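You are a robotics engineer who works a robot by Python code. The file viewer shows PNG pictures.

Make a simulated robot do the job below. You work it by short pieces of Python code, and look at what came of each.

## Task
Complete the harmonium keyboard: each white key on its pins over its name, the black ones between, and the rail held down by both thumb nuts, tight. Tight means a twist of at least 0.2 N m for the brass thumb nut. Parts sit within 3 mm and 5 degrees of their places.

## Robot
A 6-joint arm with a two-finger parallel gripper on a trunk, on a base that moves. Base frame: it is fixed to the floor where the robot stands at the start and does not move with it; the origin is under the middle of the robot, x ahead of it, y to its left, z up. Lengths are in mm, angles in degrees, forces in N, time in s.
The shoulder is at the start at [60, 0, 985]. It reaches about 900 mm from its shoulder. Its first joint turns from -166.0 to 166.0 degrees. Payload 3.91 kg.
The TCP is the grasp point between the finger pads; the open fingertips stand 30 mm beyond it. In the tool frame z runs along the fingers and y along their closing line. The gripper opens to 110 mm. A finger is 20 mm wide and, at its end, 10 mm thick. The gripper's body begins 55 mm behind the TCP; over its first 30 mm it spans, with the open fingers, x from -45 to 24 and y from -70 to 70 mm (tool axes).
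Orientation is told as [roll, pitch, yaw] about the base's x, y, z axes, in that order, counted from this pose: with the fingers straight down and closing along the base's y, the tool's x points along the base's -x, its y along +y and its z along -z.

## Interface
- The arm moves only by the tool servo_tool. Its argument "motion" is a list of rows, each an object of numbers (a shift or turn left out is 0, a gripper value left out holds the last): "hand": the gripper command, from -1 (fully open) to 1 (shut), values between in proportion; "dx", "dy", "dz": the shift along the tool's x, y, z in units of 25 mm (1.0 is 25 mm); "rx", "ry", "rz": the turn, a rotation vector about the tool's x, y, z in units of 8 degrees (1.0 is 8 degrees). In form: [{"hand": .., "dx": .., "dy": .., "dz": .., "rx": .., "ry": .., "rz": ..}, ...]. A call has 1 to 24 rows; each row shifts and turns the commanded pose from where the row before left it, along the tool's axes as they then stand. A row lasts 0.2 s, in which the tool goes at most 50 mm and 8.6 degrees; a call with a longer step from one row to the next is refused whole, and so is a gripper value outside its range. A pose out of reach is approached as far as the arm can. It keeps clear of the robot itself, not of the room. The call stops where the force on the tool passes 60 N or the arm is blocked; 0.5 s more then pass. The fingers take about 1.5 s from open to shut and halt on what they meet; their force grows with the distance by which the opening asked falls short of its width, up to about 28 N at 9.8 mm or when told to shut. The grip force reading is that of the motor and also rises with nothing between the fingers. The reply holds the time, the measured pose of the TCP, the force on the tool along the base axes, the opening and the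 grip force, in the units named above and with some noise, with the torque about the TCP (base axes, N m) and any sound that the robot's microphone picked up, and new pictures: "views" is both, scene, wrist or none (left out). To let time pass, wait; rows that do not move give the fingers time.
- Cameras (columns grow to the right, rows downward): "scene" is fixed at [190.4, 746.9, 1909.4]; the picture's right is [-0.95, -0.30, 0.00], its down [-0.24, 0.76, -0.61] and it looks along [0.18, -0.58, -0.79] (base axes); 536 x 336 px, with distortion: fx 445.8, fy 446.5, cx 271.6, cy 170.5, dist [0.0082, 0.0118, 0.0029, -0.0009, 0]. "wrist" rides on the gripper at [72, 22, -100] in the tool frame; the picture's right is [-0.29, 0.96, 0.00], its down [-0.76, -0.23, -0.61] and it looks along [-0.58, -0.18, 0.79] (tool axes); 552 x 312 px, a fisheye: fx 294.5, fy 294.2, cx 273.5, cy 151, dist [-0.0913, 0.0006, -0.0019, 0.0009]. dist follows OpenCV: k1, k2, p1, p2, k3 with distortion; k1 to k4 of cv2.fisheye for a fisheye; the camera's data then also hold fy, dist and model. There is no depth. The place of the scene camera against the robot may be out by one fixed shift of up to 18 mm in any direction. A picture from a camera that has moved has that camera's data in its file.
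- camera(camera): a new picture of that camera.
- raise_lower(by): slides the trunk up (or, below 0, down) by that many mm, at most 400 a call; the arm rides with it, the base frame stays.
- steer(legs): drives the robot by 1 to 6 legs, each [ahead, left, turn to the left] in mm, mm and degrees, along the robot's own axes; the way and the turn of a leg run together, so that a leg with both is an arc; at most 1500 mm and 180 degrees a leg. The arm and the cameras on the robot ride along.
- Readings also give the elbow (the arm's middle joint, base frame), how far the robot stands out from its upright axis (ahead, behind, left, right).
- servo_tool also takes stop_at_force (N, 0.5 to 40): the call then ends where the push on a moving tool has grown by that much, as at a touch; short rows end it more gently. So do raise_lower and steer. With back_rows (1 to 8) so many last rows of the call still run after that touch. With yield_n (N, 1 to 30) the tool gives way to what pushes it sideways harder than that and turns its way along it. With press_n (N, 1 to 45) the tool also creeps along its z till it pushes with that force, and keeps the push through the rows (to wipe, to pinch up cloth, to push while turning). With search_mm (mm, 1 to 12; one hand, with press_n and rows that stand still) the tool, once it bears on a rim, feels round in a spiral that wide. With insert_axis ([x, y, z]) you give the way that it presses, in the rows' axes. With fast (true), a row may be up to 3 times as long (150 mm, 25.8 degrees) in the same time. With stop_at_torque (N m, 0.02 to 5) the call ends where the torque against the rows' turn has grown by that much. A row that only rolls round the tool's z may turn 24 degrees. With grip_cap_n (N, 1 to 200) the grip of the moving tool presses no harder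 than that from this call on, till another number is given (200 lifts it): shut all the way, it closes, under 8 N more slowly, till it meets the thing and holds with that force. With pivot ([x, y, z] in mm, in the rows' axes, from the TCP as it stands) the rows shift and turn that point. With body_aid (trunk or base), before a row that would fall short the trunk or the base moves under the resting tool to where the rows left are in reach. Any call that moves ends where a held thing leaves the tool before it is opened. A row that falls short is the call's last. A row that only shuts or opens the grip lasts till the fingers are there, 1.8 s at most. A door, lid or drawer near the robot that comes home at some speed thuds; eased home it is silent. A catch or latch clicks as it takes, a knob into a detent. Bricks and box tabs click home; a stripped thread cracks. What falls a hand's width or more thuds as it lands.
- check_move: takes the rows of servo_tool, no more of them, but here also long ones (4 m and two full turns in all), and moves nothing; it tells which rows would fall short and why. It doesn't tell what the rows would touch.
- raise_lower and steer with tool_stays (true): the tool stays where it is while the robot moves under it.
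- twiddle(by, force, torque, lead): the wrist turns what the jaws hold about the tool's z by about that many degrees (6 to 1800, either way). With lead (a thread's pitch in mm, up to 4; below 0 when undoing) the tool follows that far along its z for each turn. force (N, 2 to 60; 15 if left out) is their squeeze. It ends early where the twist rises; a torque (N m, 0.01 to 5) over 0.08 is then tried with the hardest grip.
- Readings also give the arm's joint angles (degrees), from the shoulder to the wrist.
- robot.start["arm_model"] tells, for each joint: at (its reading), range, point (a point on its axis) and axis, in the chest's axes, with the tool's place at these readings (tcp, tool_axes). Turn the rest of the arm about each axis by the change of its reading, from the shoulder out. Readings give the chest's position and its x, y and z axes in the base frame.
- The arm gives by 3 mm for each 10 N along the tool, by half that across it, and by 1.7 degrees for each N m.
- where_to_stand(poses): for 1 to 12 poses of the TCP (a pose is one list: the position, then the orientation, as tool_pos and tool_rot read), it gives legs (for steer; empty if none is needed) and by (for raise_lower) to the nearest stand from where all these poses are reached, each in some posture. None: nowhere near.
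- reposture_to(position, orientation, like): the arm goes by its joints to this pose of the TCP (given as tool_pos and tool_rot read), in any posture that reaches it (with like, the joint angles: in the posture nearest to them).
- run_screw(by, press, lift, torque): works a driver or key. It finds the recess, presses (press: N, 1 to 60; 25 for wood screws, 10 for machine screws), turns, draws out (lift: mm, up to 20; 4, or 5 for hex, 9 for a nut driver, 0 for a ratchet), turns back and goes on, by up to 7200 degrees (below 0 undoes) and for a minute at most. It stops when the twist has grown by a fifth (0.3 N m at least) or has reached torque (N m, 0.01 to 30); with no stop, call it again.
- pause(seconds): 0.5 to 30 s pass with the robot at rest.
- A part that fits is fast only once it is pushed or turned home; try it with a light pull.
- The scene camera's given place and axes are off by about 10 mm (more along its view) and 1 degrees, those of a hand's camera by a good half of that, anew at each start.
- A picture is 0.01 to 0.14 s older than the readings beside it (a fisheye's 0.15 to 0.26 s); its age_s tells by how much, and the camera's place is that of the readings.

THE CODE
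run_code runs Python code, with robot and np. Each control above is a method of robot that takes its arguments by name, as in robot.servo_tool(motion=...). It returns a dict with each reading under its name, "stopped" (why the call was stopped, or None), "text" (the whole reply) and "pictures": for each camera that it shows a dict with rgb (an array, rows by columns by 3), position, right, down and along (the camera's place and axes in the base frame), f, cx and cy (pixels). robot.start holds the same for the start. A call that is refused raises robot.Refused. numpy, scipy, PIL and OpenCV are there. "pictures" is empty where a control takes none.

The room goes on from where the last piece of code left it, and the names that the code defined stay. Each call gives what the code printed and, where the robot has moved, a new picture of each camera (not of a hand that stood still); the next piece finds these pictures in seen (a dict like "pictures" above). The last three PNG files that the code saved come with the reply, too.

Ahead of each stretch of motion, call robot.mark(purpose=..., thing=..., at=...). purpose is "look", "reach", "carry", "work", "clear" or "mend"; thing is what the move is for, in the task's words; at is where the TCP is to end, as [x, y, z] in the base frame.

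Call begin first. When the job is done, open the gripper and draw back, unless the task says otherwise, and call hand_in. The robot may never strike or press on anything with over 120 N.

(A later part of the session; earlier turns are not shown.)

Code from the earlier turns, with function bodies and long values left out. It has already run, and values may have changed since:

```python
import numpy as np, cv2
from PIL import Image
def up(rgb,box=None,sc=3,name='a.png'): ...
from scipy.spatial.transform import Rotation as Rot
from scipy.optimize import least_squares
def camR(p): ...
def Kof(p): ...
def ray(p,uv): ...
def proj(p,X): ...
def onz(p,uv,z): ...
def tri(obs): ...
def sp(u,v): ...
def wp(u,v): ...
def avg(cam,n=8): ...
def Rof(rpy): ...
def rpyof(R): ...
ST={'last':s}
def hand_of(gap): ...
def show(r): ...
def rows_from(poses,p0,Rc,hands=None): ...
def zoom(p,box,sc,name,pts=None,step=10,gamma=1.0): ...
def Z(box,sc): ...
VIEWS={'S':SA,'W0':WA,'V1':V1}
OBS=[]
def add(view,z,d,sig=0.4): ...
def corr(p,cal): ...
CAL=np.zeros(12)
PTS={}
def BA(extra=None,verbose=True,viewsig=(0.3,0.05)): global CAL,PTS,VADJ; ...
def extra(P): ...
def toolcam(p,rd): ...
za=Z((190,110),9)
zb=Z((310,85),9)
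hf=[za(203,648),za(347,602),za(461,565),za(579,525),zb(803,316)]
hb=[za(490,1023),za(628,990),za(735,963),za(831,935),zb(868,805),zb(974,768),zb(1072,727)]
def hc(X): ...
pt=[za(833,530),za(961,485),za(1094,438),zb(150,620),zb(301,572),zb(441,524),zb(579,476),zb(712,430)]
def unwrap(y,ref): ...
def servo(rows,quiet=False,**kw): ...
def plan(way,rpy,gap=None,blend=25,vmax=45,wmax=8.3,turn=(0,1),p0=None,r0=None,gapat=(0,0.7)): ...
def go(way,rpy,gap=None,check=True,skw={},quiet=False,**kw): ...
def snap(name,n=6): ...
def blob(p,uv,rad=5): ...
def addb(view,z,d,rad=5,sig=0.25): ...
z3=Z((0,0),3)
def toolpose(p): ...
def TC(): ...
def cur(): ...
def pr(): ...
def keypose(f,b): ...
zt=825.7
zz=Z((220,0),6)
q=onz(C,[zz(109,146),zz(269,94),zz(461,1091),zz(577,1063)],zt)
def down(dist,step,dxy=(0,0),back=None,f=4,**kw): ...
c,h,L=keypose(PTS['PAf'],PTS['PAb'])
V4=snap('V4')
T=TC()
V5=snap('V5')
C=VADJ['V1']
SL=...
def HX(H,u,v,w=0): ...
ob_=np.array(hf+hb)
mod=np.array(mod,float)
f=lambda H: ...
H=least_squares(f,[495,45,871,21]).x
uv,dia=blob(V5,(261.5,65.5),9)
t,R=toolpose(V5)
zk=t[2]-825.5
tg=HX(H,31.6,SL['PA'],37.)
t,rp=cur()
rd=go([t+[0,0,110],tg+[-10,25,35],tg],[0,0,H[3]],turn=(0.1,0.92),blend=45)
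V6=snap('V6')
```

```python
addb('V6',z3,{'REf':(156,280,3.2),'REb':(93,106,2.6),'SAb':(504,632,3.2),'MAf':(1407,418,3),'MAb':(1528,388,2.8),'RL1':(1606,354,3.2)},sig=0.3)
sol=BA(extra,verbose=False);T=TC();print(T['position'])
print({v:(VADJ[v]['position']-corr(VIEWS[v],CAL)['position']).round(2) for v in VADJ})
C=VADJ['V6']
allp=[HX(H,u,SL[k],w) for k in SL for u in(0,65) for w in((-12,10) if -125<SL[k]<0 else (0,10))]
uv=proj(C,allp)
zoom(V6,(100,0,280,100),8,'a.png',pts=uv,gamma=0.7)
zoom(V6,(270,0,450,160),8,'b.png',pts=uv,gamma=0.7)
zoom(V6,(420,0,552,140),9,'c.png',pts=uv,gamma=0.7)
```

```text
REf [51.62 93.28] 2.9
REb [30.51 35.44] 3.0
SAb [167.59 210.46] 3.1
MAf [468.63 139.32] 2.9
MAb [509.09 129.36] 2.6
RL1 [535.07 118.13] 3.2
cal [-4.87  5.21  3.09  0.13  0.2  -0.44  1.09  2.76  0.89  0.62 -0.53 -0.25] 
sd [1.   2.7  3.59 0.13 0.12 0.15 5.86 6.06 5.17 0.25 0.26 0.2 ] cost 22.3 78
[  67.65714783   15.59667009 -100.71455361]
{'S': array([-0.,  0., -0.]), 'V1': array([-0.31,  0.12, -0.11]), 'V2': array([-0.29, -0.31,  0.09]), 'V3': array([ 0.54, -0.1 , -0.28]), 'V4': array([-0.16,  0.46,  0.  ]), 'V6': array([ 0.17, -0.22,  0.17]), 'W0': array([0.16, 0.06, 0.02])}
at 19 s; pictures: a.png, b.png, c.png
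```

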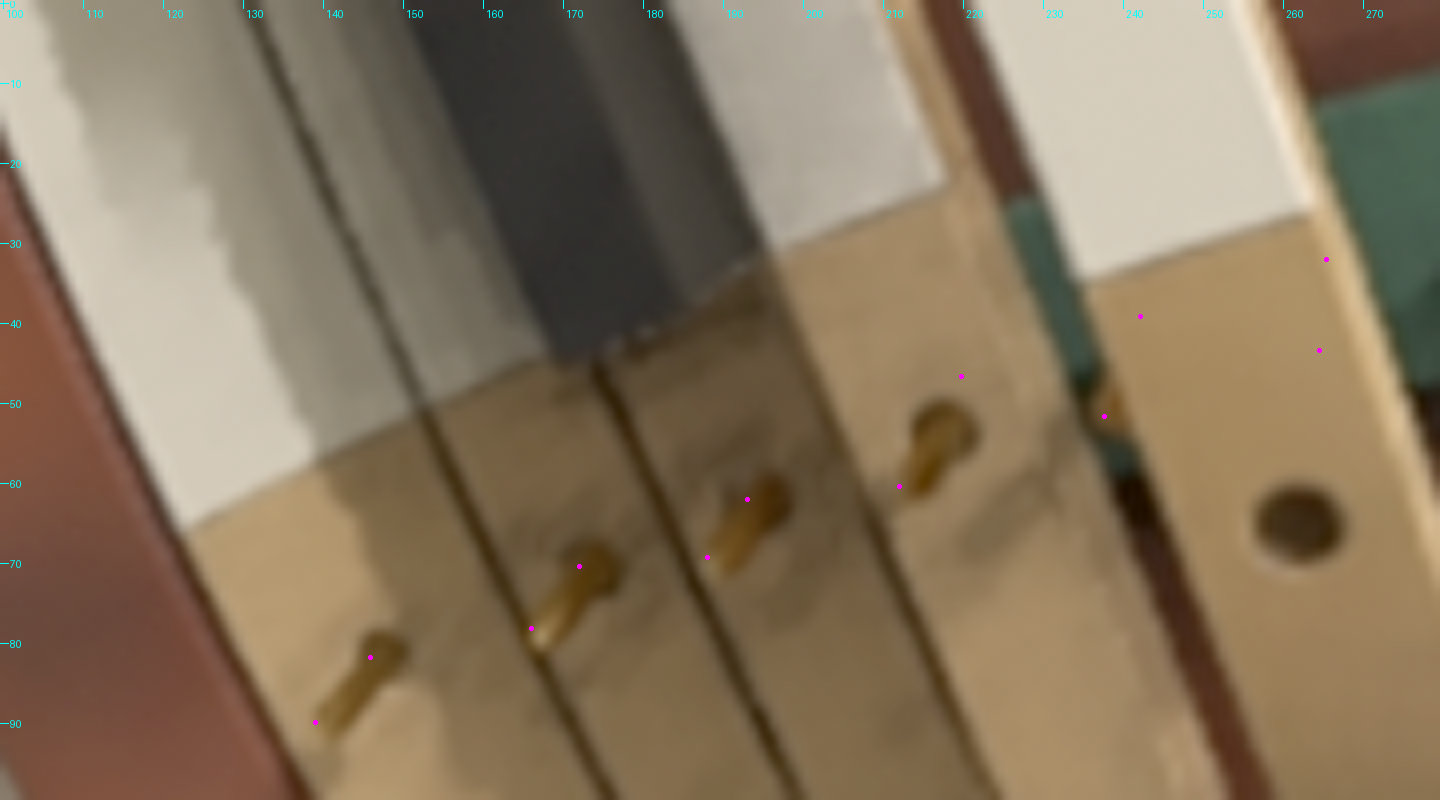

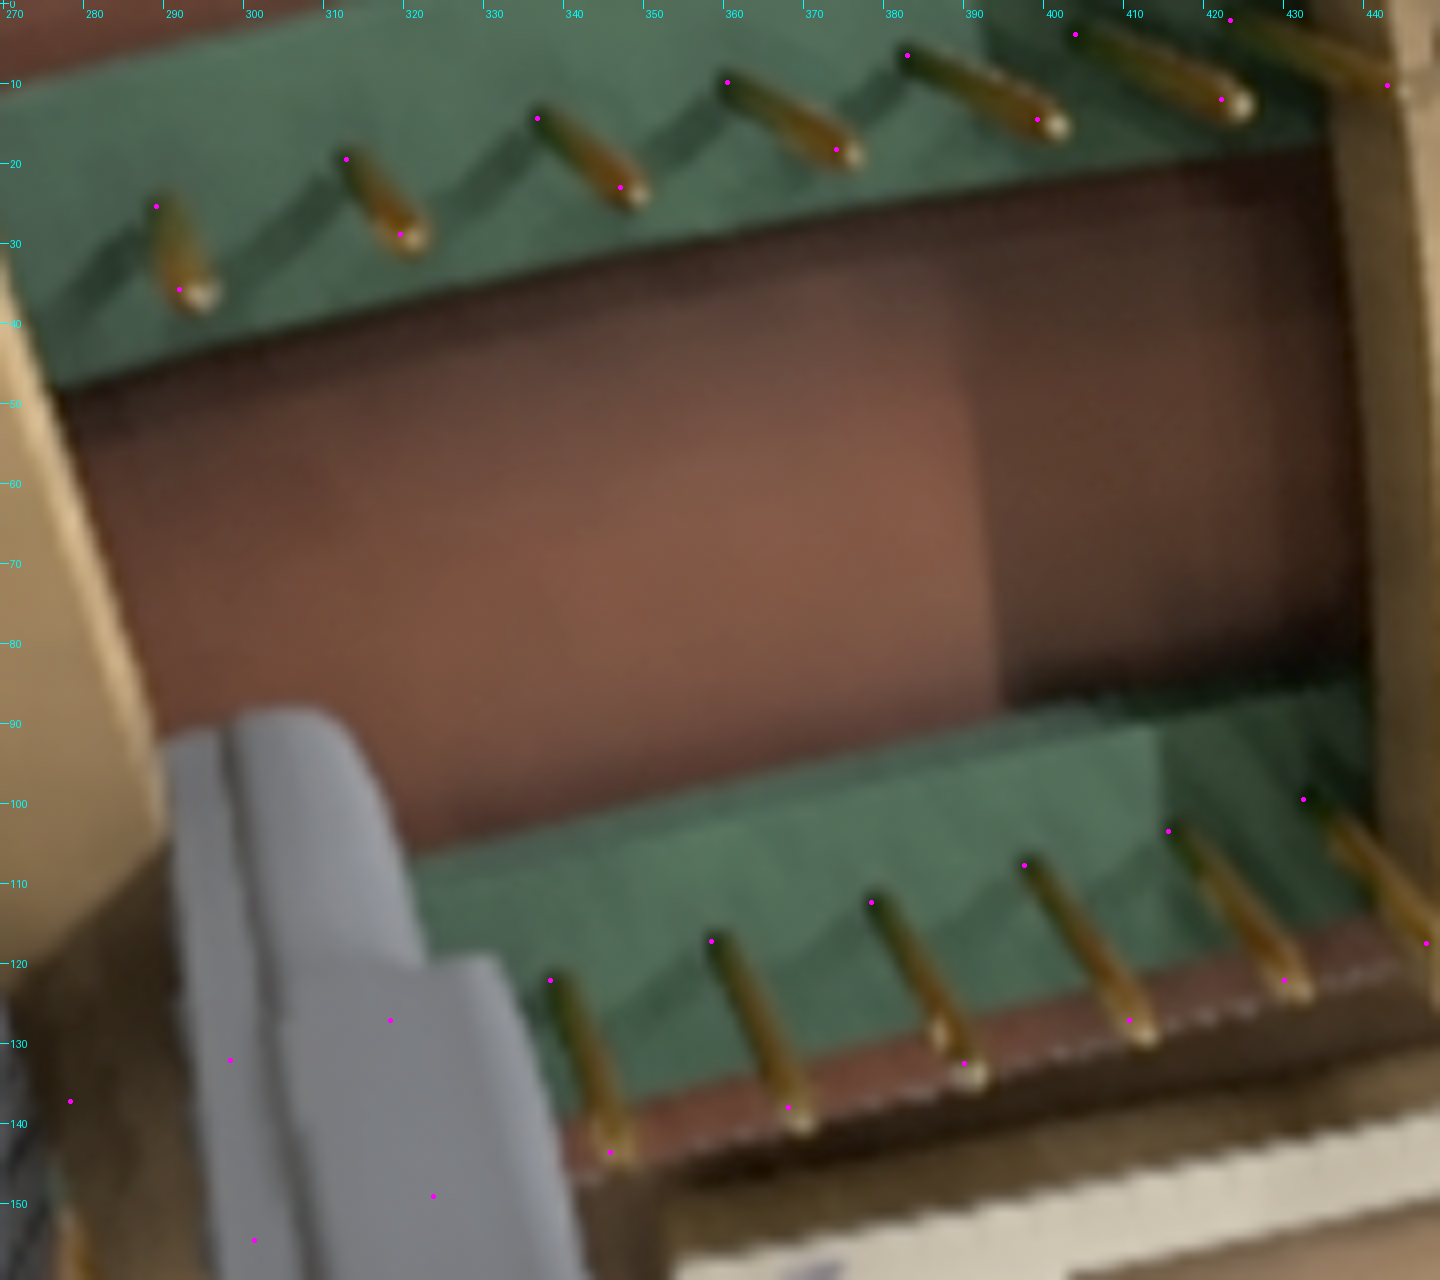

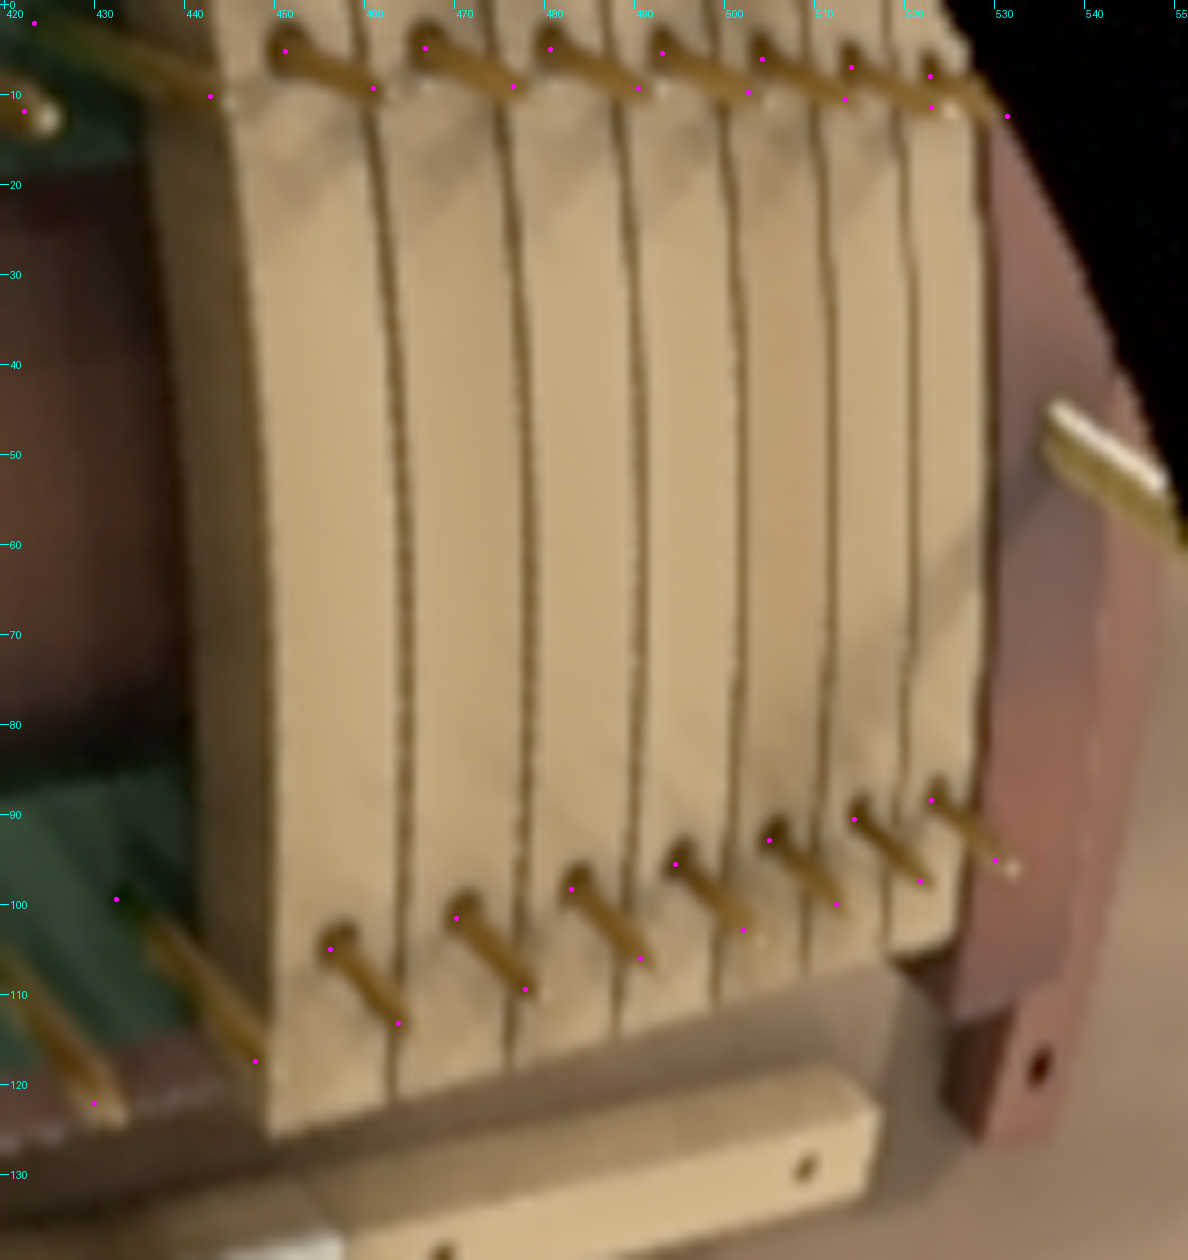

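```python
HO=[] # view,slot,row,kind,u,v,sig
def addh(view,z,kind,row,d,sig=0.5):
    for k,xy in d.items(): u,v=z(*xy);HO.append((view,k,row,kind,u,v,sig))
one=lambda u,v:(u,v)
addh('V1',one,'hole',0,dict(zip(('SAr','NI','A#','DHA','NIl'),hf)),0.6)
addh('V1',one,'hole',1,dict(zip(('SAr','NI','A#','DHA','NIl','A#l','DHAl'),hb)),0.6)
gapk=['G#','PA','F#','MA','GA','D#','RE','C#','SA']
addh('V1',za,'base',0,{'G#':(699,408),'PA':(821,369),'F#':(945,325),'MA':(1071,287)},0.6)
addh('V1',zb,'base',0,{'GA':(118,467),'D#':(249,425),'RE':(381,379),'C#':(513,337)},0.6)
addh('V1',one,'tip',0,dict(zip(gapk[1:],pt)),0.7)
addh('V1',za,'base',1,{'G#':(933,828),'PA':(1041,799),'F#':(1146,767)},0.6)
addh('V1',zb,'base',1,{'MA':(177,962),'GA':(287,921),'D#':(400,887),'RE':(514,851)},0.6)
a6=Z((100,0),8);b6=Z((270,0),8);c6=Z((420,0),9)
addh('V6',a6,'hole',0,{'SAr':(382,653),'NI':(591,567),'A#':(764,497),'DHA':(945,431)})
addh('V6',a6,'tip',0,{'SAr':(325,732),'NI':(541,641),'A#':(718,569),'DHA':(913,491)},0.8)
addh('V6',b6,'base',0,{'MA':(168,206),'GA':(353,160),'D#':(543,119),'RE':(731,84),'C#':(909,56)},0.6)
addh('V6',b6,'tip',0,{'MA':(197,296),'GA':(413,239),'D#':(637,194),'RE':(852,155),'C#':(1057,125),'SA':(1239,104)},0.6)
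addh('V6',b6,'base',1,{'MA':(560,983),'GA':(720,941),'D#':(880,903),'RE':(1031,865),'C#':(1177,830)},0.6)
addh('V6',b6,'tip',1,{'MA':(621,1162),'GA':(801,1121),'D#':(974,1076),'RE':(1145,1033),'C#':(1299,991)},0.6)
addh('V6',c6,'hole',0,{'NIl':(287,51),'A#l':(429,44),'DHAl':(554,45),'G#l':(665,49),'PAl':(764,53),'F#l':(851,59)})
addh('V6',c6,'hole',1,{'NIl':(340,941),'A#l':(465,909),'DHAl':(579,881),'G#l':(683,854),'PAl':(775,833),'F#l':(859,811),'MAl':(937,791)})
addh('V6',z3,'hole',1,{'SAr':(589,514)},0.7)
HP=np.r_[H,-12,11.5,1.0,65.]
def hpt(HP,k,row,kind): return HX(HP,row*HP[7],SL[k]*HP[6],{'hole':0,'base':HP[4],'tip':HP[5]}[kind])
def BA(verbose=False,viewsig=(0.45,0.06)):
    global CAL,PTS,VADJ,HP,H
    cnt={}
    for o in OBS: cnt.setdefault(o[1],set()).add(o[0])
    names=sorted(k for k in cnt if len(cnt[k])>=2)
    ob=[o for o in OBS if o[1] in names]
    vs=sorted({o[0] for o in ob}|{o[0] for o in HO})
    X0=[PTS[k] if k in PTS else tri([(corr(VIEWS[o[0]],CAL),o[2:4]) for o in ob if o[1]==k])[0] for k in names]
    idx={k:i for i,k in enumerate(names)}
    byv={v:[o for o in ob if o[0]==v] for v in vs};byh={v:[o for o in HO if o[0]==v] for v in vs}
    pre={v:(np.array([idx[a[1]] for a in byv[v]],int),np.array([a[2:4] for a in byv[v]]+[a[4:6] for a in byh[v]]),np.array([a[4] for a in byv[v]]+[a[6] for a in byh[v]])[:,None],
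        np.array([a[2] for a in byh[v]],float),np.array([SL[a[1]] for a in byh[v]]),np.array([('hole','base','tip').index(a[3]) for a in byh[v]],int)) for v in vs}
    def cam(v,x):
        a=x[20+6*vs.index(v):26+6*vs.index(v)]
        return corr(corr(VIEWS[v],x[:12]),np.r_[a,a])
    n0=20+6*len(vs)
    def f(x):
        P=x[n0:].reshape(-1,3);res=[];hp=x[12:20]
        for v in vs:
            ii,uv,sg,row,sl,kd=pre[v]
            X=np.r_[P[ii],HX(hp,row*hp[7],sl*hp[6],np.array([0,hp[4],hp[5]])[kd]).reshape(-1,3)]
            res.append(((proj(cam(v,x),X)-uv)/sg).ravel())
        res.append(x[:12]/np.array([4,4,4,.5,.5,.5,10,10,14,1,1,1]))
        res.append(x[20:n0]/np.tile([viewsig[0]]*3+[viewsig[1]]*3,len(vs)))
        D={k:P[idx[k]] for k in names}
        res.append(np.array(extra(D)))
        res.append([(np.linalg.norm(D[k]-D[k[:-1]+'b'])-hp[7])/0.1 for k in names if k[-1]=='f' and k[:-1]+'b' in D]+[(hp[7]-65)/0.1])
        return np.concatenate(res)
    sol=least_squares(f,np.r_[CAL,HP,np.zeros(6*len(vs)),np.ravel(X0)],loss='soft_l1',f_scale=2,x_scale='jac')
    x=sol.x;CAL=x[:12].copy();HP=x[12:20].copy();H=HP[:4];P=x[n0:].reshape(-1,3);PTS={k:P[idx[k]] for k in names}
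    VADJ={v:cam(v,x) for v in vs}
    sd=np.sqrt(np.diag(np.linalg.inv(sol.jac.T@sol.jac)))
    print('cal',CAL.round(2),'\nsd',sd[:12].round(2),'cost',round(sol.cost,1),len(ob),len(HO),'\nHP',HP.round(3),sd[12:20].round(2),'T',TC()['position'].round(2))
    if verbose:
        for k in names: print(k,PTS[k].round(1))
        print({v:(VADJ[v]['position']-corr(VIEWS[v],CAL)['position']).round(2) for v in VADJ})
    return sol
sol=BA(True)
for o in HO:
    if o[0]=='V6': print(o[1:4],(proj(VADJ[o[0]],hpt(HP,*o[1:4]))[0]-np.array(o[4:6])).round(1),end='; ')
```

```text
cal [-2.51  5.51  2.79  0.02  0.54 -0.31  2.86  4.46  5.73  0.53 -0.48 -0.27] 
sd [0.85 2.71 3.58 0.11 0.12 0.16 5.65 6.1  4.82 0.26 0.26 0.22] cost 958.3 78 78 
HP [493.595  47.289 870.62   21.012 -11.789  11.195   1.007  64.993] [0.61 0.85 4.46 0.21 0.26 0.26 0.   0.09] T [  66.92   17.84 -101.14]
B1b [ 430.2 -333.4  825.8]
B1f [ 492.4 -314.6  825.8]
B2b [267.8 118.  825.7]
B2f [287.3  56.  825.8]
B4b [507.2 390.4 825.7]
GAb [348.9 -56.7 825.8]
GAc1 [ 387.9 -238.5  826.3]
GAc2 [ 409.4 -232.   826. ]
GAc3 [ 383.  -191.7  826.1]
Hc1 [ 443.1 -160.7  871.1]
Hc2 [420.4 -99.6 868.8]
Hc3 [379.7   3.3 871.1]
Hc4 [349.7  85.1 869.8]
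Hw1 [ 540.6 -121.4  873.4]
Hw2 [520.9 -67.4 871.1]
Hw3 [480.7  43.8 869.5]
MAb [586.7 210.2 825.7]
MAf [604.6 147.7 825.8]
N1 [ 440.3 -281.5  828.2]
N2 [490.3 342.8 827.5]
PAb [240.9 264.  825.9]
PAf [304.7 276.2 825.8]
REb [ 513.5 -257.   825.9]
REf [ 575.8 -238.4  825.9]
RL1 [565.1 261.3 825.1]
RL2 [282.1 201.3 825.5]
SAb [ 710.4 -136.3  825.8]
SAf [ 648.5 -156.1  825.7]
{'S': array([-0.01,  0.  , -0.01]), 'V1': array([-0.4 , -0.09, -0.54]), 'V2': array([-0.45, -0.56,  0.09]), 'V3': array([ 0.57, -0.04, -0.19]), 'V4': array([-0.14,  0.63,  0.07]), 'V6': array([ 0.18, -0.1 ,  0.13]), 'W0': array([0.21, 0.16, 0.35])}
('SAr', 0, 'hole') [0.4 2.5]; ('NI', 0, 'hole') [0. 2.]; ('A#', 0, 'hole') [-0.9  2.4]; ('DHA', 0, 'hole') [-1.1  2.3]; ('SAr', 0, 'tip') [-0.   1.7]; ('NI', 0, 'tip') [-0.4  1.4]; ('A#', 0, 'tip') [-0.7  1.5]; ('DHA', 0, 'tip') [-1.4  2.4]; ('MA', 0, 'base') [22. -4.]; ('GA', 0, 'base') [22.7 -3.6]; ('D#', 0, 'base') [22.5 -3.1]; ('RE', 0, 'base') [21.5 -2.4]; ('C#', 0, 'base') [20.2 -1.7]; ('MA', 0, 'tip') [24.9 -5.3]; ('GA', 0, 'tip') [25.5 -4.3]; ('D#', 0, 'tip') [24.5 -3.8]; ('RE', 0, 'tip') [22.9 -2.9]; ('C#', 0, 'tip') [20.4 -2. ]; ('SA', 0, 'tip') [18.5 -1.3]; ('MA', 1, 'base') [-0.6  0.1]; ('GA', 1, 'base') [-0.6  0.4]; ('D#', 1, 'base') [-0.7  0.2]; ('RE', 1, 'base') [-0.5  0.3]; ('C#', 1, 'base') [-0.7  0.3]; ('MA', 1, 'tip') [-0.7  0. ]; ('GA', 1, 'tip') [-1.  -0.5]; ('D#', 1, 'tip') [-0.6 -0.6]; ('RE', 1, 'tip') [-1.2 -0.6]; ('C#', 1, 'tip') [-1.1 -0.5]; ('NIl', 0, 'hole') [-1.   0.4]; ('A#l', 0, 'hole') [-1.2  0.6]; ('DHAl', 0, 'hole') [-1.   0.4]; ('G#l', 0, 'hole') [-0.8  0.3]; ('PAl', 0, 'hole') [-0.6  0.3]; ('F#l', 0, 'hole') [-0.3  0.4]; ('NIl', 1, 'hole') [-0.9  0.5]; ('A#l', 1, 'hole') [-0.7  0.5]; ('DHAl', 1, 'hole') [-0.6  0.4]; ('G#l',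 1, 'hole') [-0.5  0.5]; ('PAl', 1, 'hole') [-0.2  0.2]; ('F#l', 1, 'hole') [0.  0.2]; ('MAl', 1, 'hole') [-0.1  0.3]; ('SAr', 1, 'hole') [ 0.4 -0.7];
at 19 s; pictures: none, as the robot has not moved
```

```python
HO=[(o[0],gapk[gapk.index(o[1])-1])+o[2:] if (o[0]=='V6' and o[2]==0 and o[1] in gapk) else o for o in HO]
sol=BA(True)
for o in HO:
    print(o[0:4],(proj(VADJ[o[0]],hpt(HP,*o[1:4]))[0]-np.array(o[4:6])).round(1),end='; ')
```

```text
cal [-4.34  5.46  3.06  0.07  0.26 -0.41  1.74  3.03  2.21  0.61 -0.51 -0.26] 
sd [0.82 2.73 3.61 0.11 0.11 0.15 5.59 6.07 4.77 0.26 0.25 0.22] cost 38.2 78 78 
HP [492.953  46.304 872.207  20.817 -11.582  11.646   1.     65.006] [0.6  0.84 4.49 0.19 0.23 0.21 0.   0.09] T [  67.33   16.05 -100.9 ]
B1b [ 430.4 -333.1  825.7]
B1f [ 492.6 -314.3  825.7]
B2b [267.6 118.4 825.6]
B2f [287.3  56.5 825.8]
B4b [507.9 392.  825.6]
GAb [349.1 -56.4 825.7]
GAc1 [ 388.3 -238.5  825.9]
GAc2 [ 409.8 -232.   825.7]
GAc3 [ 383.4 -191.8  826.1]
Hc1 [ 443.3 -160.9  871.3]
Hc2 [ 421.1 -100.7  867.1]
Hc3 [379.9   3.8 871.1]
Hc4 [349.8  85.8 870. ]
Hw1 [ 540.5 -121.6  873.7]
Hw2 [521.9 -68.  870.1]
Hw3 [479.8  42.4 872. ]
MAb [587.4 211.3 825.7]
MAf [605.5 148.9 825.7]
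N1 [ 440.7 -281.5  827.7]
N2 [490.7 344.4 828.3]
PAb [240.8 265.1 825.7]
PAf [304.7 277.4 825.7]
REb [ 513.9 -256.7  825.7]
REf [ 576.2 -238.   825.7]
RL1 [565.3 262.8 826. ]
RL2 [282.1 202.4 825.6]
SAb [ 710.7 -136.3  825.7]
SAf [ 648.8 -156.   825.6]
{'S': array([-0.  ,  0.  , -0.01]), 'V1': array([-0.42,  0.14, -0.25]), 'V2': array([-0.39, -0.38,  0.03]), 'V3': array([ 0.57, -0.07, -0.28]), 'V4': array([-0.17,  0.53, -0.  ]), 'V6': array([ 0.18, -0.34,  0.31]), 'W0': array([0.29, 0.12, 0.11])}
('V1', 'SAr', 0, 'hole') [-0.2  0. ]; ('V1', 'NI', 0, 'hole') [ 0.2 -0.1]; ('V1', 'A#', 0, 'hole') [ 0.1 -0.1]; ('V1', 'DHA', 0, 'hole') [0.  0.1]; ('V1', 'NIl', 0, 'hole') [-0.3 -0. ]; ('V1', 'SAr', 1, 'hole') [0.3 0.1]; ('V1', 'NI', 1, 'hole') [-0.  -0.1]; ('V1', 'A#', 1, 'hole') [-0.6 -0. ]; ('V1', 'DHA', 1, 'hole') [ 0.4 -0.1]; ('V1', 'NIl', 1, 'hole') [ 0.3 -0.2]; ('V1', 'A#l', 1, 'hole') [-0.3 -0.2]; ('V1', 'DHAl', 1, 'hole') [-0.3  0.2]; ('V1', 'G#', 0, 'base') [0.4 0.2]; ('V1', 'PA', 0, 'base') [0.2 0.1]; ('V1', 'F#', 0, 'base') [0.  0.4]; ('V1', 'MA', 0, 'base') [-0.2 -0.1]; ('V1', 'GA', 0, 'base') [0.  0.1]; ('V1', 'D#', 0, 'base') [ 0.1 -0.2]; ('V1', 'RE', 0, 'base') [0. 0.]; ('V1', 'C#', 0, 'base') [-0.2 -0.2]; ('V1', 'PA', 0, 'tip') [-0.6 -0.2]; ('V1', 'F#', 0, 'tip') [-0.1  0. ]; ('V1', 'MA', 0, 'tip') [0.1 0.4]; ('V1', 'GA', 0, 'tip') [0.5 0. ]; ('V1', 'D#', 0, 'tip') [-0.4  0.1]; ('V1', 'RE', 0, 'tip') [-0.2  0.1]; ('V1', 'C#', 0, 'tip') [-0.   0.2]; ('V1', 'SA', 0, 'tip') [0.3 0.1]; ('V1', 'G#', 1, 'base') [ 0.3 -0. ]; ('V1', 'PA', 1, 'base') [ 0.1 -0.3]; ('V1', 'F#', 1, 'base') [ 0.3 -0.3]; ('V1', 'MA', 1, 'base') [-0.1 -0.7]; ('V1', 'GA', 1, 'base') [0. 0.]; ('V1', 'D#', 1, 'base') [ 0.1 -0.3]; ('V1', 'RE', 1, 'base') [-0.1 -0.5]; ('V6', 'SAr', 0, 'hole') [0.1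 0.6]; ('V6', 'NI', 0, 'hole') [ 0.1 -0. ]; ('V6', 'A#', 0, 'hole') [-0.5  0.3]; ('V6', 'DHA', 0, 'hole') [-0.4  0.2]; ('V6', 'SAr', 0, 'tip') [-0.8  0.2]; ('V6', 'NI', 0, 'tip') [-0.6 -0.3]; ('V6', 'A#', 0, 'tip') [-0.5 -0.2]; ('V6', 'DHA', 0, 'tip') [-0.7  0.5]; ('V6', 'F#', 0, 'base') [-0.2  0.2]; ('V6', 'MA', 0, 'base') [0.3 0. ]; ('V6', 'GA', 0, 'base') [ 0.5 -0.1]; ('V6', 'D#', 0, 'base') [ 0.6 -0.1]; ('V6', 'RE', 0, 'base') [ 0.7 -0.1]; ('V6', 'F#', 0, 'tip') [-0.6 -0.1]; ('V6', 'MA', 0, 'tip') [0.1 0.2]; ('V6', 'GA', 0, 'tip') [-0.1 -0.2]; ('V6', 'D#', 0, 'tip') [ 0.1 -0.2]; ('V6', 'RE', 0, 'tip') [-0.4 -0.2]; ('V6', 'C#', 0, 'tip') [-0.1 -0.2]; ('V6', 'MA', 1, 'base') [ 0.2 -0.2]; ('V6', 'GA', 1, 'base') [0.3 0. ]; ('V6', 'D#', 1, 'base') [ 0.2 -0.1]; ('V6', 'RE', 1, 'base') [ 0.4 -0. ]; ('V6', 'C#', 1, 'base') [0.1 0. ]; ('V6', 'MA', 1, 'tip') [0.7 0.1]; ('V6', 'GA', 1, 'tip') [ 0.5 -0.4]; ('V6', 'D#', 1, 'tip') [ 0.8 -0.5]; ('V6', 'RE', 1, 'tip') [ 0.2 -0.5]; ('V6', 'C#', 1, 'tip') [ 0.2 -0.4]; ('V6', 'NIl', 0, 'hole') [ 0.1 -0.3]; ('V6', 'A#l', 0, 'hole') [-0.2  0.1]; ('V6', 'DHAl', 0, 'hole') [-0.2  0. ]; ('V6', 'G#l', 0, 'hole') [-0.2 -0.1]; ('V6', 'PAl', 0, 'hole') [-0.1  0.1]; ('V6', 'F#l', 0, 'hole') [0.  0.3]; ('V6', 'NIl', 1, 'hole') [-0.3  0.3]; ('V6', 'A#l', 1, 'hole') [-0.3  0.4]; ('V6', 'DHAl', 1, 'hole') [-0.3  0.3]; ('V6', 'G#l', 1, 'hole') [-0.4  0.4]; ('V6', 'PAl', 1, 'hole') [-0.1  0.2]; ('V6', 'F#l', 1, 'hole') [-0.1  0.2]; ('V6', 'MAl', 1, 'hole') [-0.2  0.3]; ('V6', 'SAr', 1, 'hole') [ 0.3 -1. ];
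at 19 s; pictures: none, as the robot has not moved
```

```python
from scipy.ndimage import map_coordinates,gaussian_filter1d
def samp(rgb,uv):
    return np.stack([map_coordinates(rgb[...,c].astype(float),[uv[:,1],uv[:,0]],order=3,mode='nearest') for c in range(3)],-1)
def rect(rgb,cam,fn,xr,yr,res=0.1):
    xs=np.arange(xr[0],xr[1],res if xr[1]>xr[0] else -res);ys=np.arange(yr[0],yr[1],res if yr[1]>yr[0] else -res)
    Xg,Yg=np.meshgrid(xs,ys);uv=proj(cam,fn(Xg.ravel(),Yg.ravel()))
    im=cv2.remap(rgb,uv[:,0].reshape(Xg.shape).astype(np.float32),uv[:,1].reshape(Xg.shape).astype(np.float32),cv2.INTER_CUBIC)
    return im,xs,ys
def edge_y(rgb,cam,x,y0,z,half=1.5,wx=1.0):
    ys=np.arange(y0-half-1,y0+half+1,0.05);prof=0
    for dx in np.linspace(-wx,wx,5): prof=prof+samp(rgb,proj(cam,np.c_[np.full_like(ys,x+dx),ys,np.full_like(ys,z)]))/5
    g=np.linalg.norm(gaussian_filter1d(prof,4,axis=0,order=1),axis=1);g[:20]=0;g[-20:]=0
    i=g.argmax();w=np.clip(g-0.6*g[i],0,None)*(abs(ys-ys[i])<0.7)
    return (w*ys).sum()/w.sum(),g[i]*20
def held(p,zk,wd=12.,name='k.png',xs=None,x0=32.,y0=None):
    T=TC();uv0=proj(T,[x0,-0.3 if y0 is None else y0,zk])[0];uv,dia=blob(p,uv0,9);hole=onz(T,uv,zk)[0]
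    xs=[55,50,42,37,27,22,17,-25,-30,-35,-40,-44] if xs is None else xs
    E=np.array([(x,)+edge_y(p['rgb'],T,x,hole[1]-wd/2,zk) for x in xs])
    ok=np.ones(len(E),bool)
    for it in range(4):
        a=np.polyfit(E[ok,0],E[ok,1],1);rs=E[:,1]-np.polyval(a,E[:,0])
        j=np.argmax(abs(rs)*ok)
        if abs(rs[j])>0.2: ok[j]=False
    print('hole',hole.round(2),'dia',round(dia,1),'yaw in tool',round(np.degrees(a[0]),2),'halfwidth',round(hole[1]-np.polyval(a,hole[0]),2),'res',rs.round(2),E[:,2].round())
    im,_,_=rect(p['rgb'],T,lambda x,y:np.c_[x,y,np.full_like(x,zk)],(65,-55),(-15,15));im=(255*(im/255.)**0.7).astype(np.uint8)
    for x,y,_ in E: cv2.circle(im,(int((65-x)*10),int((y+15)*10)),2,(255,0,255),-1)
    cv2.circle(im,(int((65-hole[0])*10),int((hole[1]+15)*10)),22,(0,255,255),1)
    Image.fromarray(im).save(name)
    return hole,np.degrees(a[0])
hole,ky=held(V5,5.9,name='a.png')
hole,ky=held(V6,5.9,name='b.png')
def adjpose(C):
    T=TC();R=camR(C).T@camR(T);U,_,Vt=np.linalg.svd(R);R=U@Vt
    return C['position']-R@T['position'],R
def toH(X):
    a=np.radians(H[3]);d=np.atleast_2d(X)-H[:3]
    return np.c_[d[:,0]*np.cos(a)+d[:,1]*np.sin(a),-d[:,0]*np.sin(a)+d[:,1]*np.cos(a),d[:,2]]
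def report(C,hole,ky,slot):
    t,R=adjpose(C);d=np.array([np.cos(np.radians(ky)),np.sin(np.radians(ky)),0])
    P=np.array([hole+[0,0,12],hole-65*d+[0,0,12],hole+120*d+[0,0,12]]);Q=toH(t+P@R.T)-[[0,SL[slot],0],[65,SL[slot],0],[-120,SL[slot],0]]
    print('tool',t.round(2),rpyof(R).round(2),'\nunderside offsets (u,v,w) front',Q[0].round(2),'back',Q[1].round(2),'head',Q[2].round(2));return t,R,Q
report(VADJ['V6'],hole,ky,'PA')
```

```text
hole [29.96 -0.59  5.9 ] dia 10.7 yaw in tool 0.08 halfwidth 5.78 res [-0.01 -0.02  0.04 -0.01  0.01 -0.02  0.03 -0.03 -0.05  0.08 -0.01  1.27] [302. 302. 117.  92. 103.  90.  85.  89.  82.  74.  76. 109.]
hole [30.27 -0.11  5.9 ] dia 10.3 yaw in tool -0.0 halfwidth 5.97 res [ 0.09  0.12 -0.04 -0.05 -0.09 -0.06 -0.03 -0.04 -0.03  0.13  1.27  1.18] [261. 238. 130. 129. 128. 105.  80.  41.  24.  17.  62.  77.]
tool [559.5  -34.82 906.95] [ 0.42  0.08 20.86] 
underside offsets (u,v,w) front [ 3.08 -2.05 16.89] back [ 3.08 -2.   16.8 ] head [ 3.08 -2.14 17.06]
at 19 s; pictures: a.png, b.png
```

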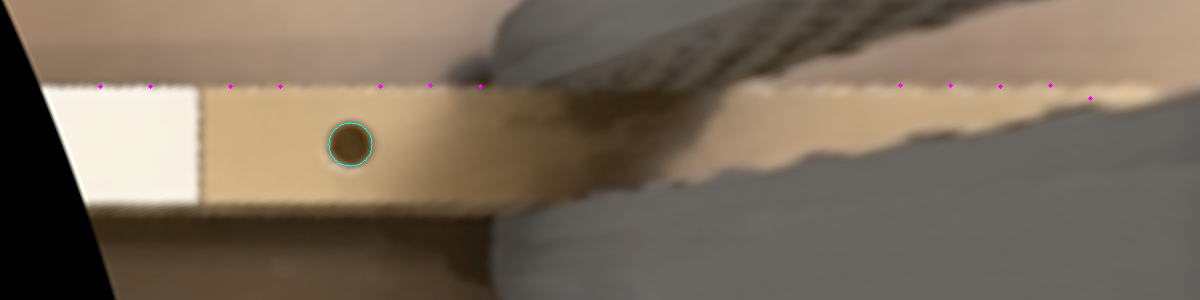

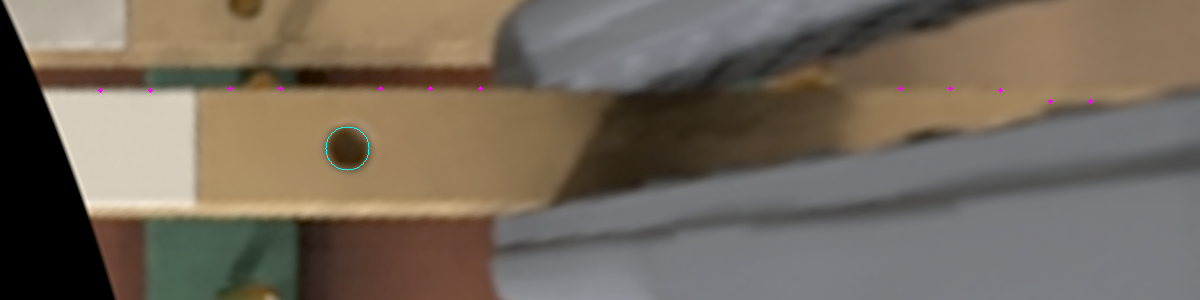

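```python
FILLED=set()
def feats():
    F=[]
    for v in [88/7*k for k in range(1,5)]+[-66-88/7*5,-66-88/7*6,-154.]:
        for u in(8,16,24,32,40,48,56): F.append(('seam',(u,v,0),(1,0,0),3.))
    for k in('SAr','NI','DHA','NIl','DHAl'):
        for dv in((-6,-2,2,6) if k=='SAr' else(-3,3)): F.append(('wb',(-15,SL[k]+dv,0),(0,1,0),1.5))
    for k in('NIl','A#l','DHAl','G#l','SAr'): F.append(('tail',(80,SL[k],0),(0,1,0),2.))
    for k in SL:
        if k in('MAl','F#l','PAl'): continue
        for u in(0,65):
            F.append(('pin',(u,SL[k],5.5),(0,0,1),2.5))
    return F
def measure(p,C,F,srch=3.5):
    out=[];rgb=p['rgb'];ts=np.arange(-srch-5,srch+5.01,0.25)
    for kind,X,d,hl in F:
        X=np.array(X,float);d=np.array(d,float)
        Ps=HX(H,*np.array([X+d*a for a in np.linspace(-hl,hl,7)]).T);uv=proj(C,Ps)
        if uv[:,1].min()<3 or uv[:,0].min()<30 or uv[:,0].max()>525 or uv[:,1].max()>240: continue
        if MASK[int(uv[3,1]),int(uv[3,0])] or MASK[int(uv[0,1]),int(uv[0,0])] or MASK[int(uv[-1,1]),int(uv[-1,0])]: continue
        tg=uv[-1]-uv[0];tg/=np.linalg.norm(tg);n=np.array([-tg[1],tg[0]])
        pr_=np.mean([samp(rgb,q+ts[:,None]*n) for q in uv],0);lg=np.log(pr_+10)
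        if kind=='seam': sc=gaussian_filter1d(lg.mean(1),4,order=2)*16;thr=0.03
        elif kind=='wb': sc=abs(gaussian_filter1d(pr_[:,2],4,order=1))*4/pr_[:,2].mean();thr=0.08
        elif kind=='tail': sc=abs(gaussian_filter1d(pr_.mean(1),4,order=1))*4/pr_.mean();thr=0.05
        else:
            dist=np.linalg.norm(Ps[3]-C['position']);w=294*2.6/dist
            sc=-gaussian_filter1d(lg[:,0]-lg[:,2],4*w*0.42,order=2)*(4*w*0.42)**2;thr=0.04
        m=abs(ts)<=srch;i=np.argmax(np.where(m,sc,-9))
        if sc[i]<thr or abs(ts[i])>=srch-0.1: continue
        de=0.5*(sc[i-1]-sc[i+1])/(sc[i-1]-2*sc[i]+sc[i+1])
        out.append((kind,X,Ps[3],n,uv[3]+n*(ts[i]+0.25*de)))
    return out
MASK=np.zeros((312,552),np.uint8)
cv2.fillPoly(MASK,[np.array([(214,0),(266,0),(294,84),(318,82),(328,114),(338,116),(366,215),(552,170),(552,312),(0,312),(0,255),(200,240),(219,142),(232,134),(240,102),(250,95)])],1)
def locate(p,name=None,C0=None,quiet=False):
    C0=corr(p,CAL) if C0 is None else C0;x=np.zeros(6);F=feats()
    for srch in(4,2):
        M=measure(p,corr(C0,np.r_[x,x]),F,srch)
        X=np.array([m[2] for m in M]);N=np.array([m[3] for m in M]);U=np.array([m[4] for m in M]);sg=np.array([{'seam':.5,'wb':.4,'tail':.6,'pin':.45}[m[0]] for m in M])
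        f=lambda x:np.r_[((proj(corr(C0,np.r_[x,x]),X)-U)*N).sum(1)/sg,x[:3]/0.6,x[3:]/0.07]
        so=least_squares(f,x,loss='cauchy',f_scale=1.5);x=so.x
    C=corr(C0,np.r_[x,x]);rs=f(x)[:-6]*sg
    if not quiet: print('locate: shift',(C['position']-C0['position']).round(2),x[3:].round(2),{k:(sum(m[0]==k for m in M),round(float(np.median(abs(rs[[m[0]==k for m in M]]))),2)) for k in{m[0] for m in M}})
    if name:
        allp=[HX(H,u,SL[k],w) for k in SL for u in(0,65) for w in((HP[4],HP[5]) if (-125<SL[k]<0 and k not in FILLED) else (0,HP[5]))]
        zoom(p,(100,0,500,200),4,name,pts=proj(C,allp),gamma=0.7,step=20)
    return C,M,rs
C,M,rs=locate(V6,'a.png');report(C,hole,ky,'PA')
print([(m[0],m[1].round().tolist(),round(a,1)) for m,a in zip(M,rs) if m[0]!='seam'])
print(VADJ['V6']['position']-C['position'])
```

```text
locate: shift [-0.01 -0.29  0.25] [0.02 0.   0.1 ] {'pin': (25, 0.15), 'seam': (44, 0.04), 'wb': (8, 0.24), 'tail': (5, 0.18)}
tool [559.35 -34.7  906.92] [ 0.39  0.06 20.96] 
underside offsets (u,v,w) front [ 2.99 -1.95 16.84] back [ 2.99 -1.78 16.78] head [ 2.99 -2.26 16.97]
[('wb', [-15.0, -171.0, 0.0], np.float64(0.3)), ('wb', [-15.0, -167.0, 0.0], np.float64(0.2)), ('wb', [-15.0, -163.0, 0.0], np.float64(0.3)), ('wb', [-15.0, -159.0, 0.0], np.float64(0.2)), ('wb', [-15.0, -151.0, 0.0], np.float64(0.1)), ('wb', [-15.0, -145.0, 0.0], np.float64(0.0)), ('wb', [-15.0, -126.0, 0.0], np.float64(0.2)), ('wb', [-15.0, -120.0, 0.0], np.float64(0.5)), ('tail', [80.0, 6.0, 0.0], np.float64(0.2)), ('tail', [80.0, 19.0, 0.0], np.float64(0.2)), ('tail', [80.0, 31.0, 0.0], np.float64(0.1)), ('tail', [80.0, 44.0, 0.0], np.float64(0.2)), ('tail', [80.0, -165.0, 0.0], np.float64(0.2)), ('pin', [0.0, 6.0, 6.0], np.float64(-0.1)), ('pin', [65.0, 6.0, 6.0], np.float64(-0.0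)), ('pin', [0.0, 19.0, 6.0], np.float64(-0.0)), ('pin', [65.0, 19.0, 6.0], np.float64(-0.1)), ('pin', [0.0, 31.0, 6.0], np.float64(-0.1)), ('pin', [65.0, 31.0, 6.0], np.float64(-0.0)), ('pin', [0.0, 44.0, 6.0], np.float64(-0.1)), ('pin', [65.0, 44.0, 6.0], np.float64(0.0)), ('pin', [0.0, -7.0, 6.0], np.float64(-0.5)), ('pin', [65.0, -7.0, 6.0], np.float64(-0.3)), ('pin', [0.0, -20.0, 6.0], np.float64(-0.1)), ('pin', [65.0, -20.0, 6.0], np.float64(0.1)), ('pin', [0.0, -33.0, 6.0], np.float64(0.0)), ('pin', [65.0, -33.0, 6.0], np.float64(0.3)), ('pin', [0.0, -46.0, 6.0], np.float64(-0.2)), ('pin', [65.0, -46.0, 6.0], np.float64(0.4)), ('pin', [0.0, -59.0, 6.0], np.float64(-0.1)), ('pin', [65.0, -59.0, 6.0], np.float64(-0.2)), ('pin', [0.0, -72.0, 6.0], np.float64(-0.1)), ('pin', [0.0, -85.0, 6.0], np.float64(-0.4)), ('pin', [0.0, -123.0, 6.0], np.float64(0.6)), ('pin', [0.0, -135.0, 6.0], np.float64(0.6)), ('pin', [0.0, -148.0, 6.0], np.float64(0.7)), ('pin', [0.0, -165.0, 6.0], np.float64(0.5)), ('pin', [65.0, -165.0, 6.0], np.float64(0.2))]
[ 0.18692985 -0.0418158   0.06559389]
at 19 s; pictures: a.png
```

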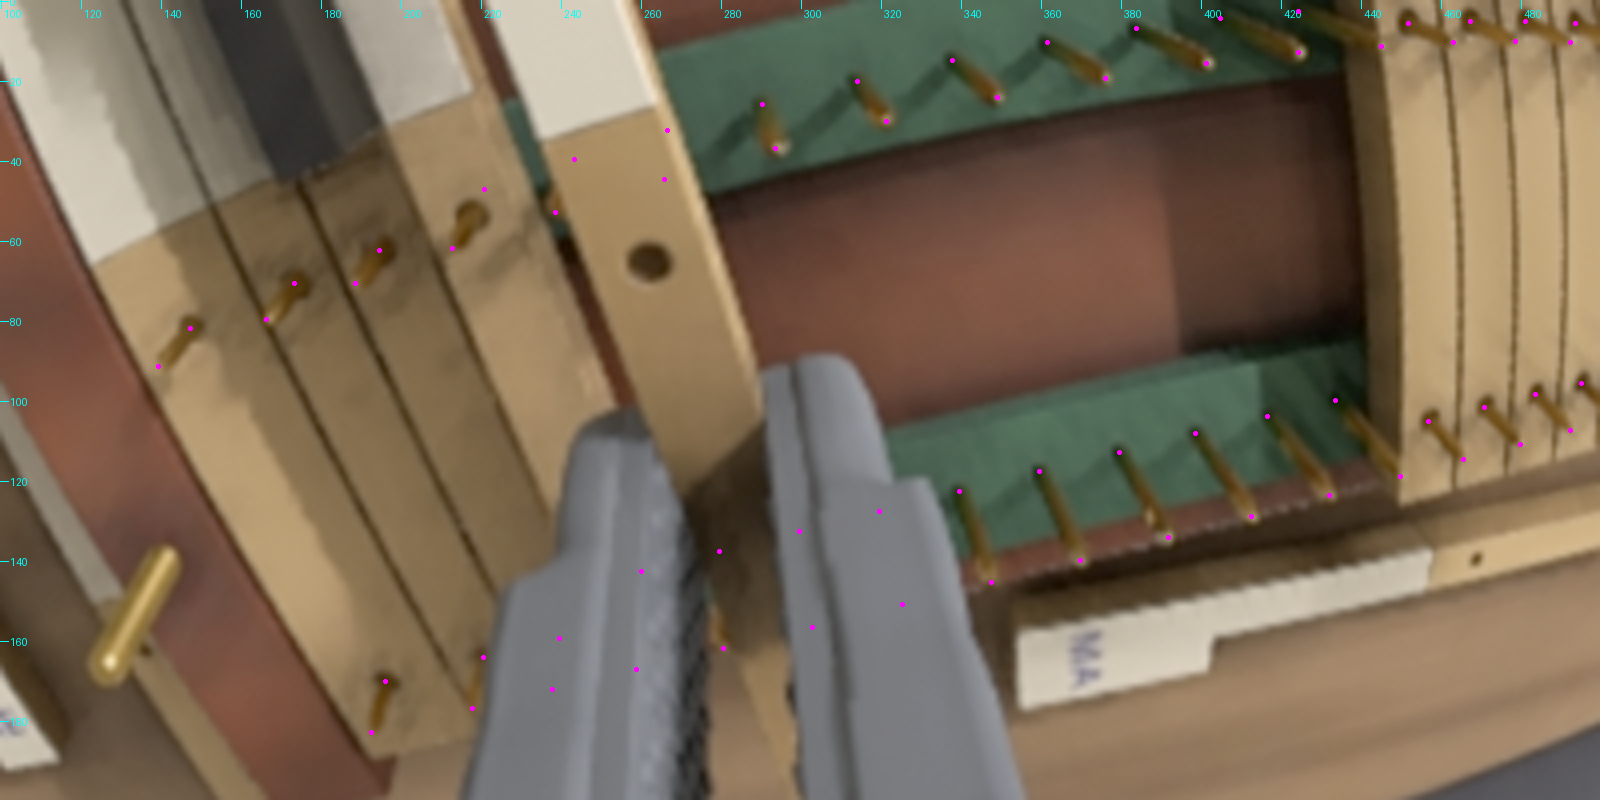

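```python
def want(hole,ky,slot,w):
    R=Rof([0,0,H[3]+ky]);return HX(H,0,SL[slot],w)-R@(hole+[0,0,12]),R
def align(C,hole,ky,slot,w,n=2,**kw):
    t,R=adjpose(C);t2,R2=want(hole,ky,slot,w)
    rv=Rot.from_matrix(R2@R.T).as_rotvec()
    poses=[(t+(t2-t)*(i+1)/n,Rot.from_rotvec(rv*(i+1)/n).as_matrix()@R) for i in range(n)]
    return servo(rows_from(poses,t,R),**kw)
def look(name,slot,zk,wd=12.,img=True,**kw):
    p=snap(name);hole,ky=held(p,zk,wd,name='b.png',**kw);C,M,rs=locate(p,'a.png' if img else None);VADJ[name]=C
    t,R,Q=report(C,hole,ky,slot);return C,hole,ky,Q
rd=align(C,hole,0.0,'PA',13.6)
C,hole,ky,Q=look('V7','PA',5.9)
```

```text
{'t': 19.6, 'tool_pos': [553.8, -34.5, 905.5], 'tool_rot': [0.0, 0.2, 20.9], 'ft_force': [0.2, 0.4, 0.1], 'wrist_torque': [-0.01, -0.01, 0.04], 'finger_gap': 10.6, 'grasp_force': 28.2, 'stopped': None}
   joint angles: [3.9, 39.2, 0.0, 77.1, -0.2, 63.6, -24.7] | joints allow a turn about the tool's z of: [190.0, -140.0]
hole [30.28 -0.1   5.9 ] dia 10.2 yaw in tool 0.05 halfwidth 5.98 res [ 0.09  0.05 -0.04  0.01 -0.1  -0.05 -0.02 -0.02 -0.07  0.14  1.34  1.23] [255. 243. 118. 115. 139. 109.  84.  54.  37.  23.  64.  80.]
locate: shift [-0.62  0.73  0.4 ] [ 0.   -0.01  0.14] {'pin': (26, 0.12), 'seam': (44, 0.09), 'wb': (8, 0.17), 'tail': (5, 0.17)}
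tool [555.19 -32.52 903.93] [-0.14  0.17 20.96] 
underside offsets (u,v,w) front [-0.17  1.41 13.91] back [-0.17  1.51 13.72] head [-0.17  1.24 14.28]
at 20 s; pictures: scene, wrist, b.png, a.png
```

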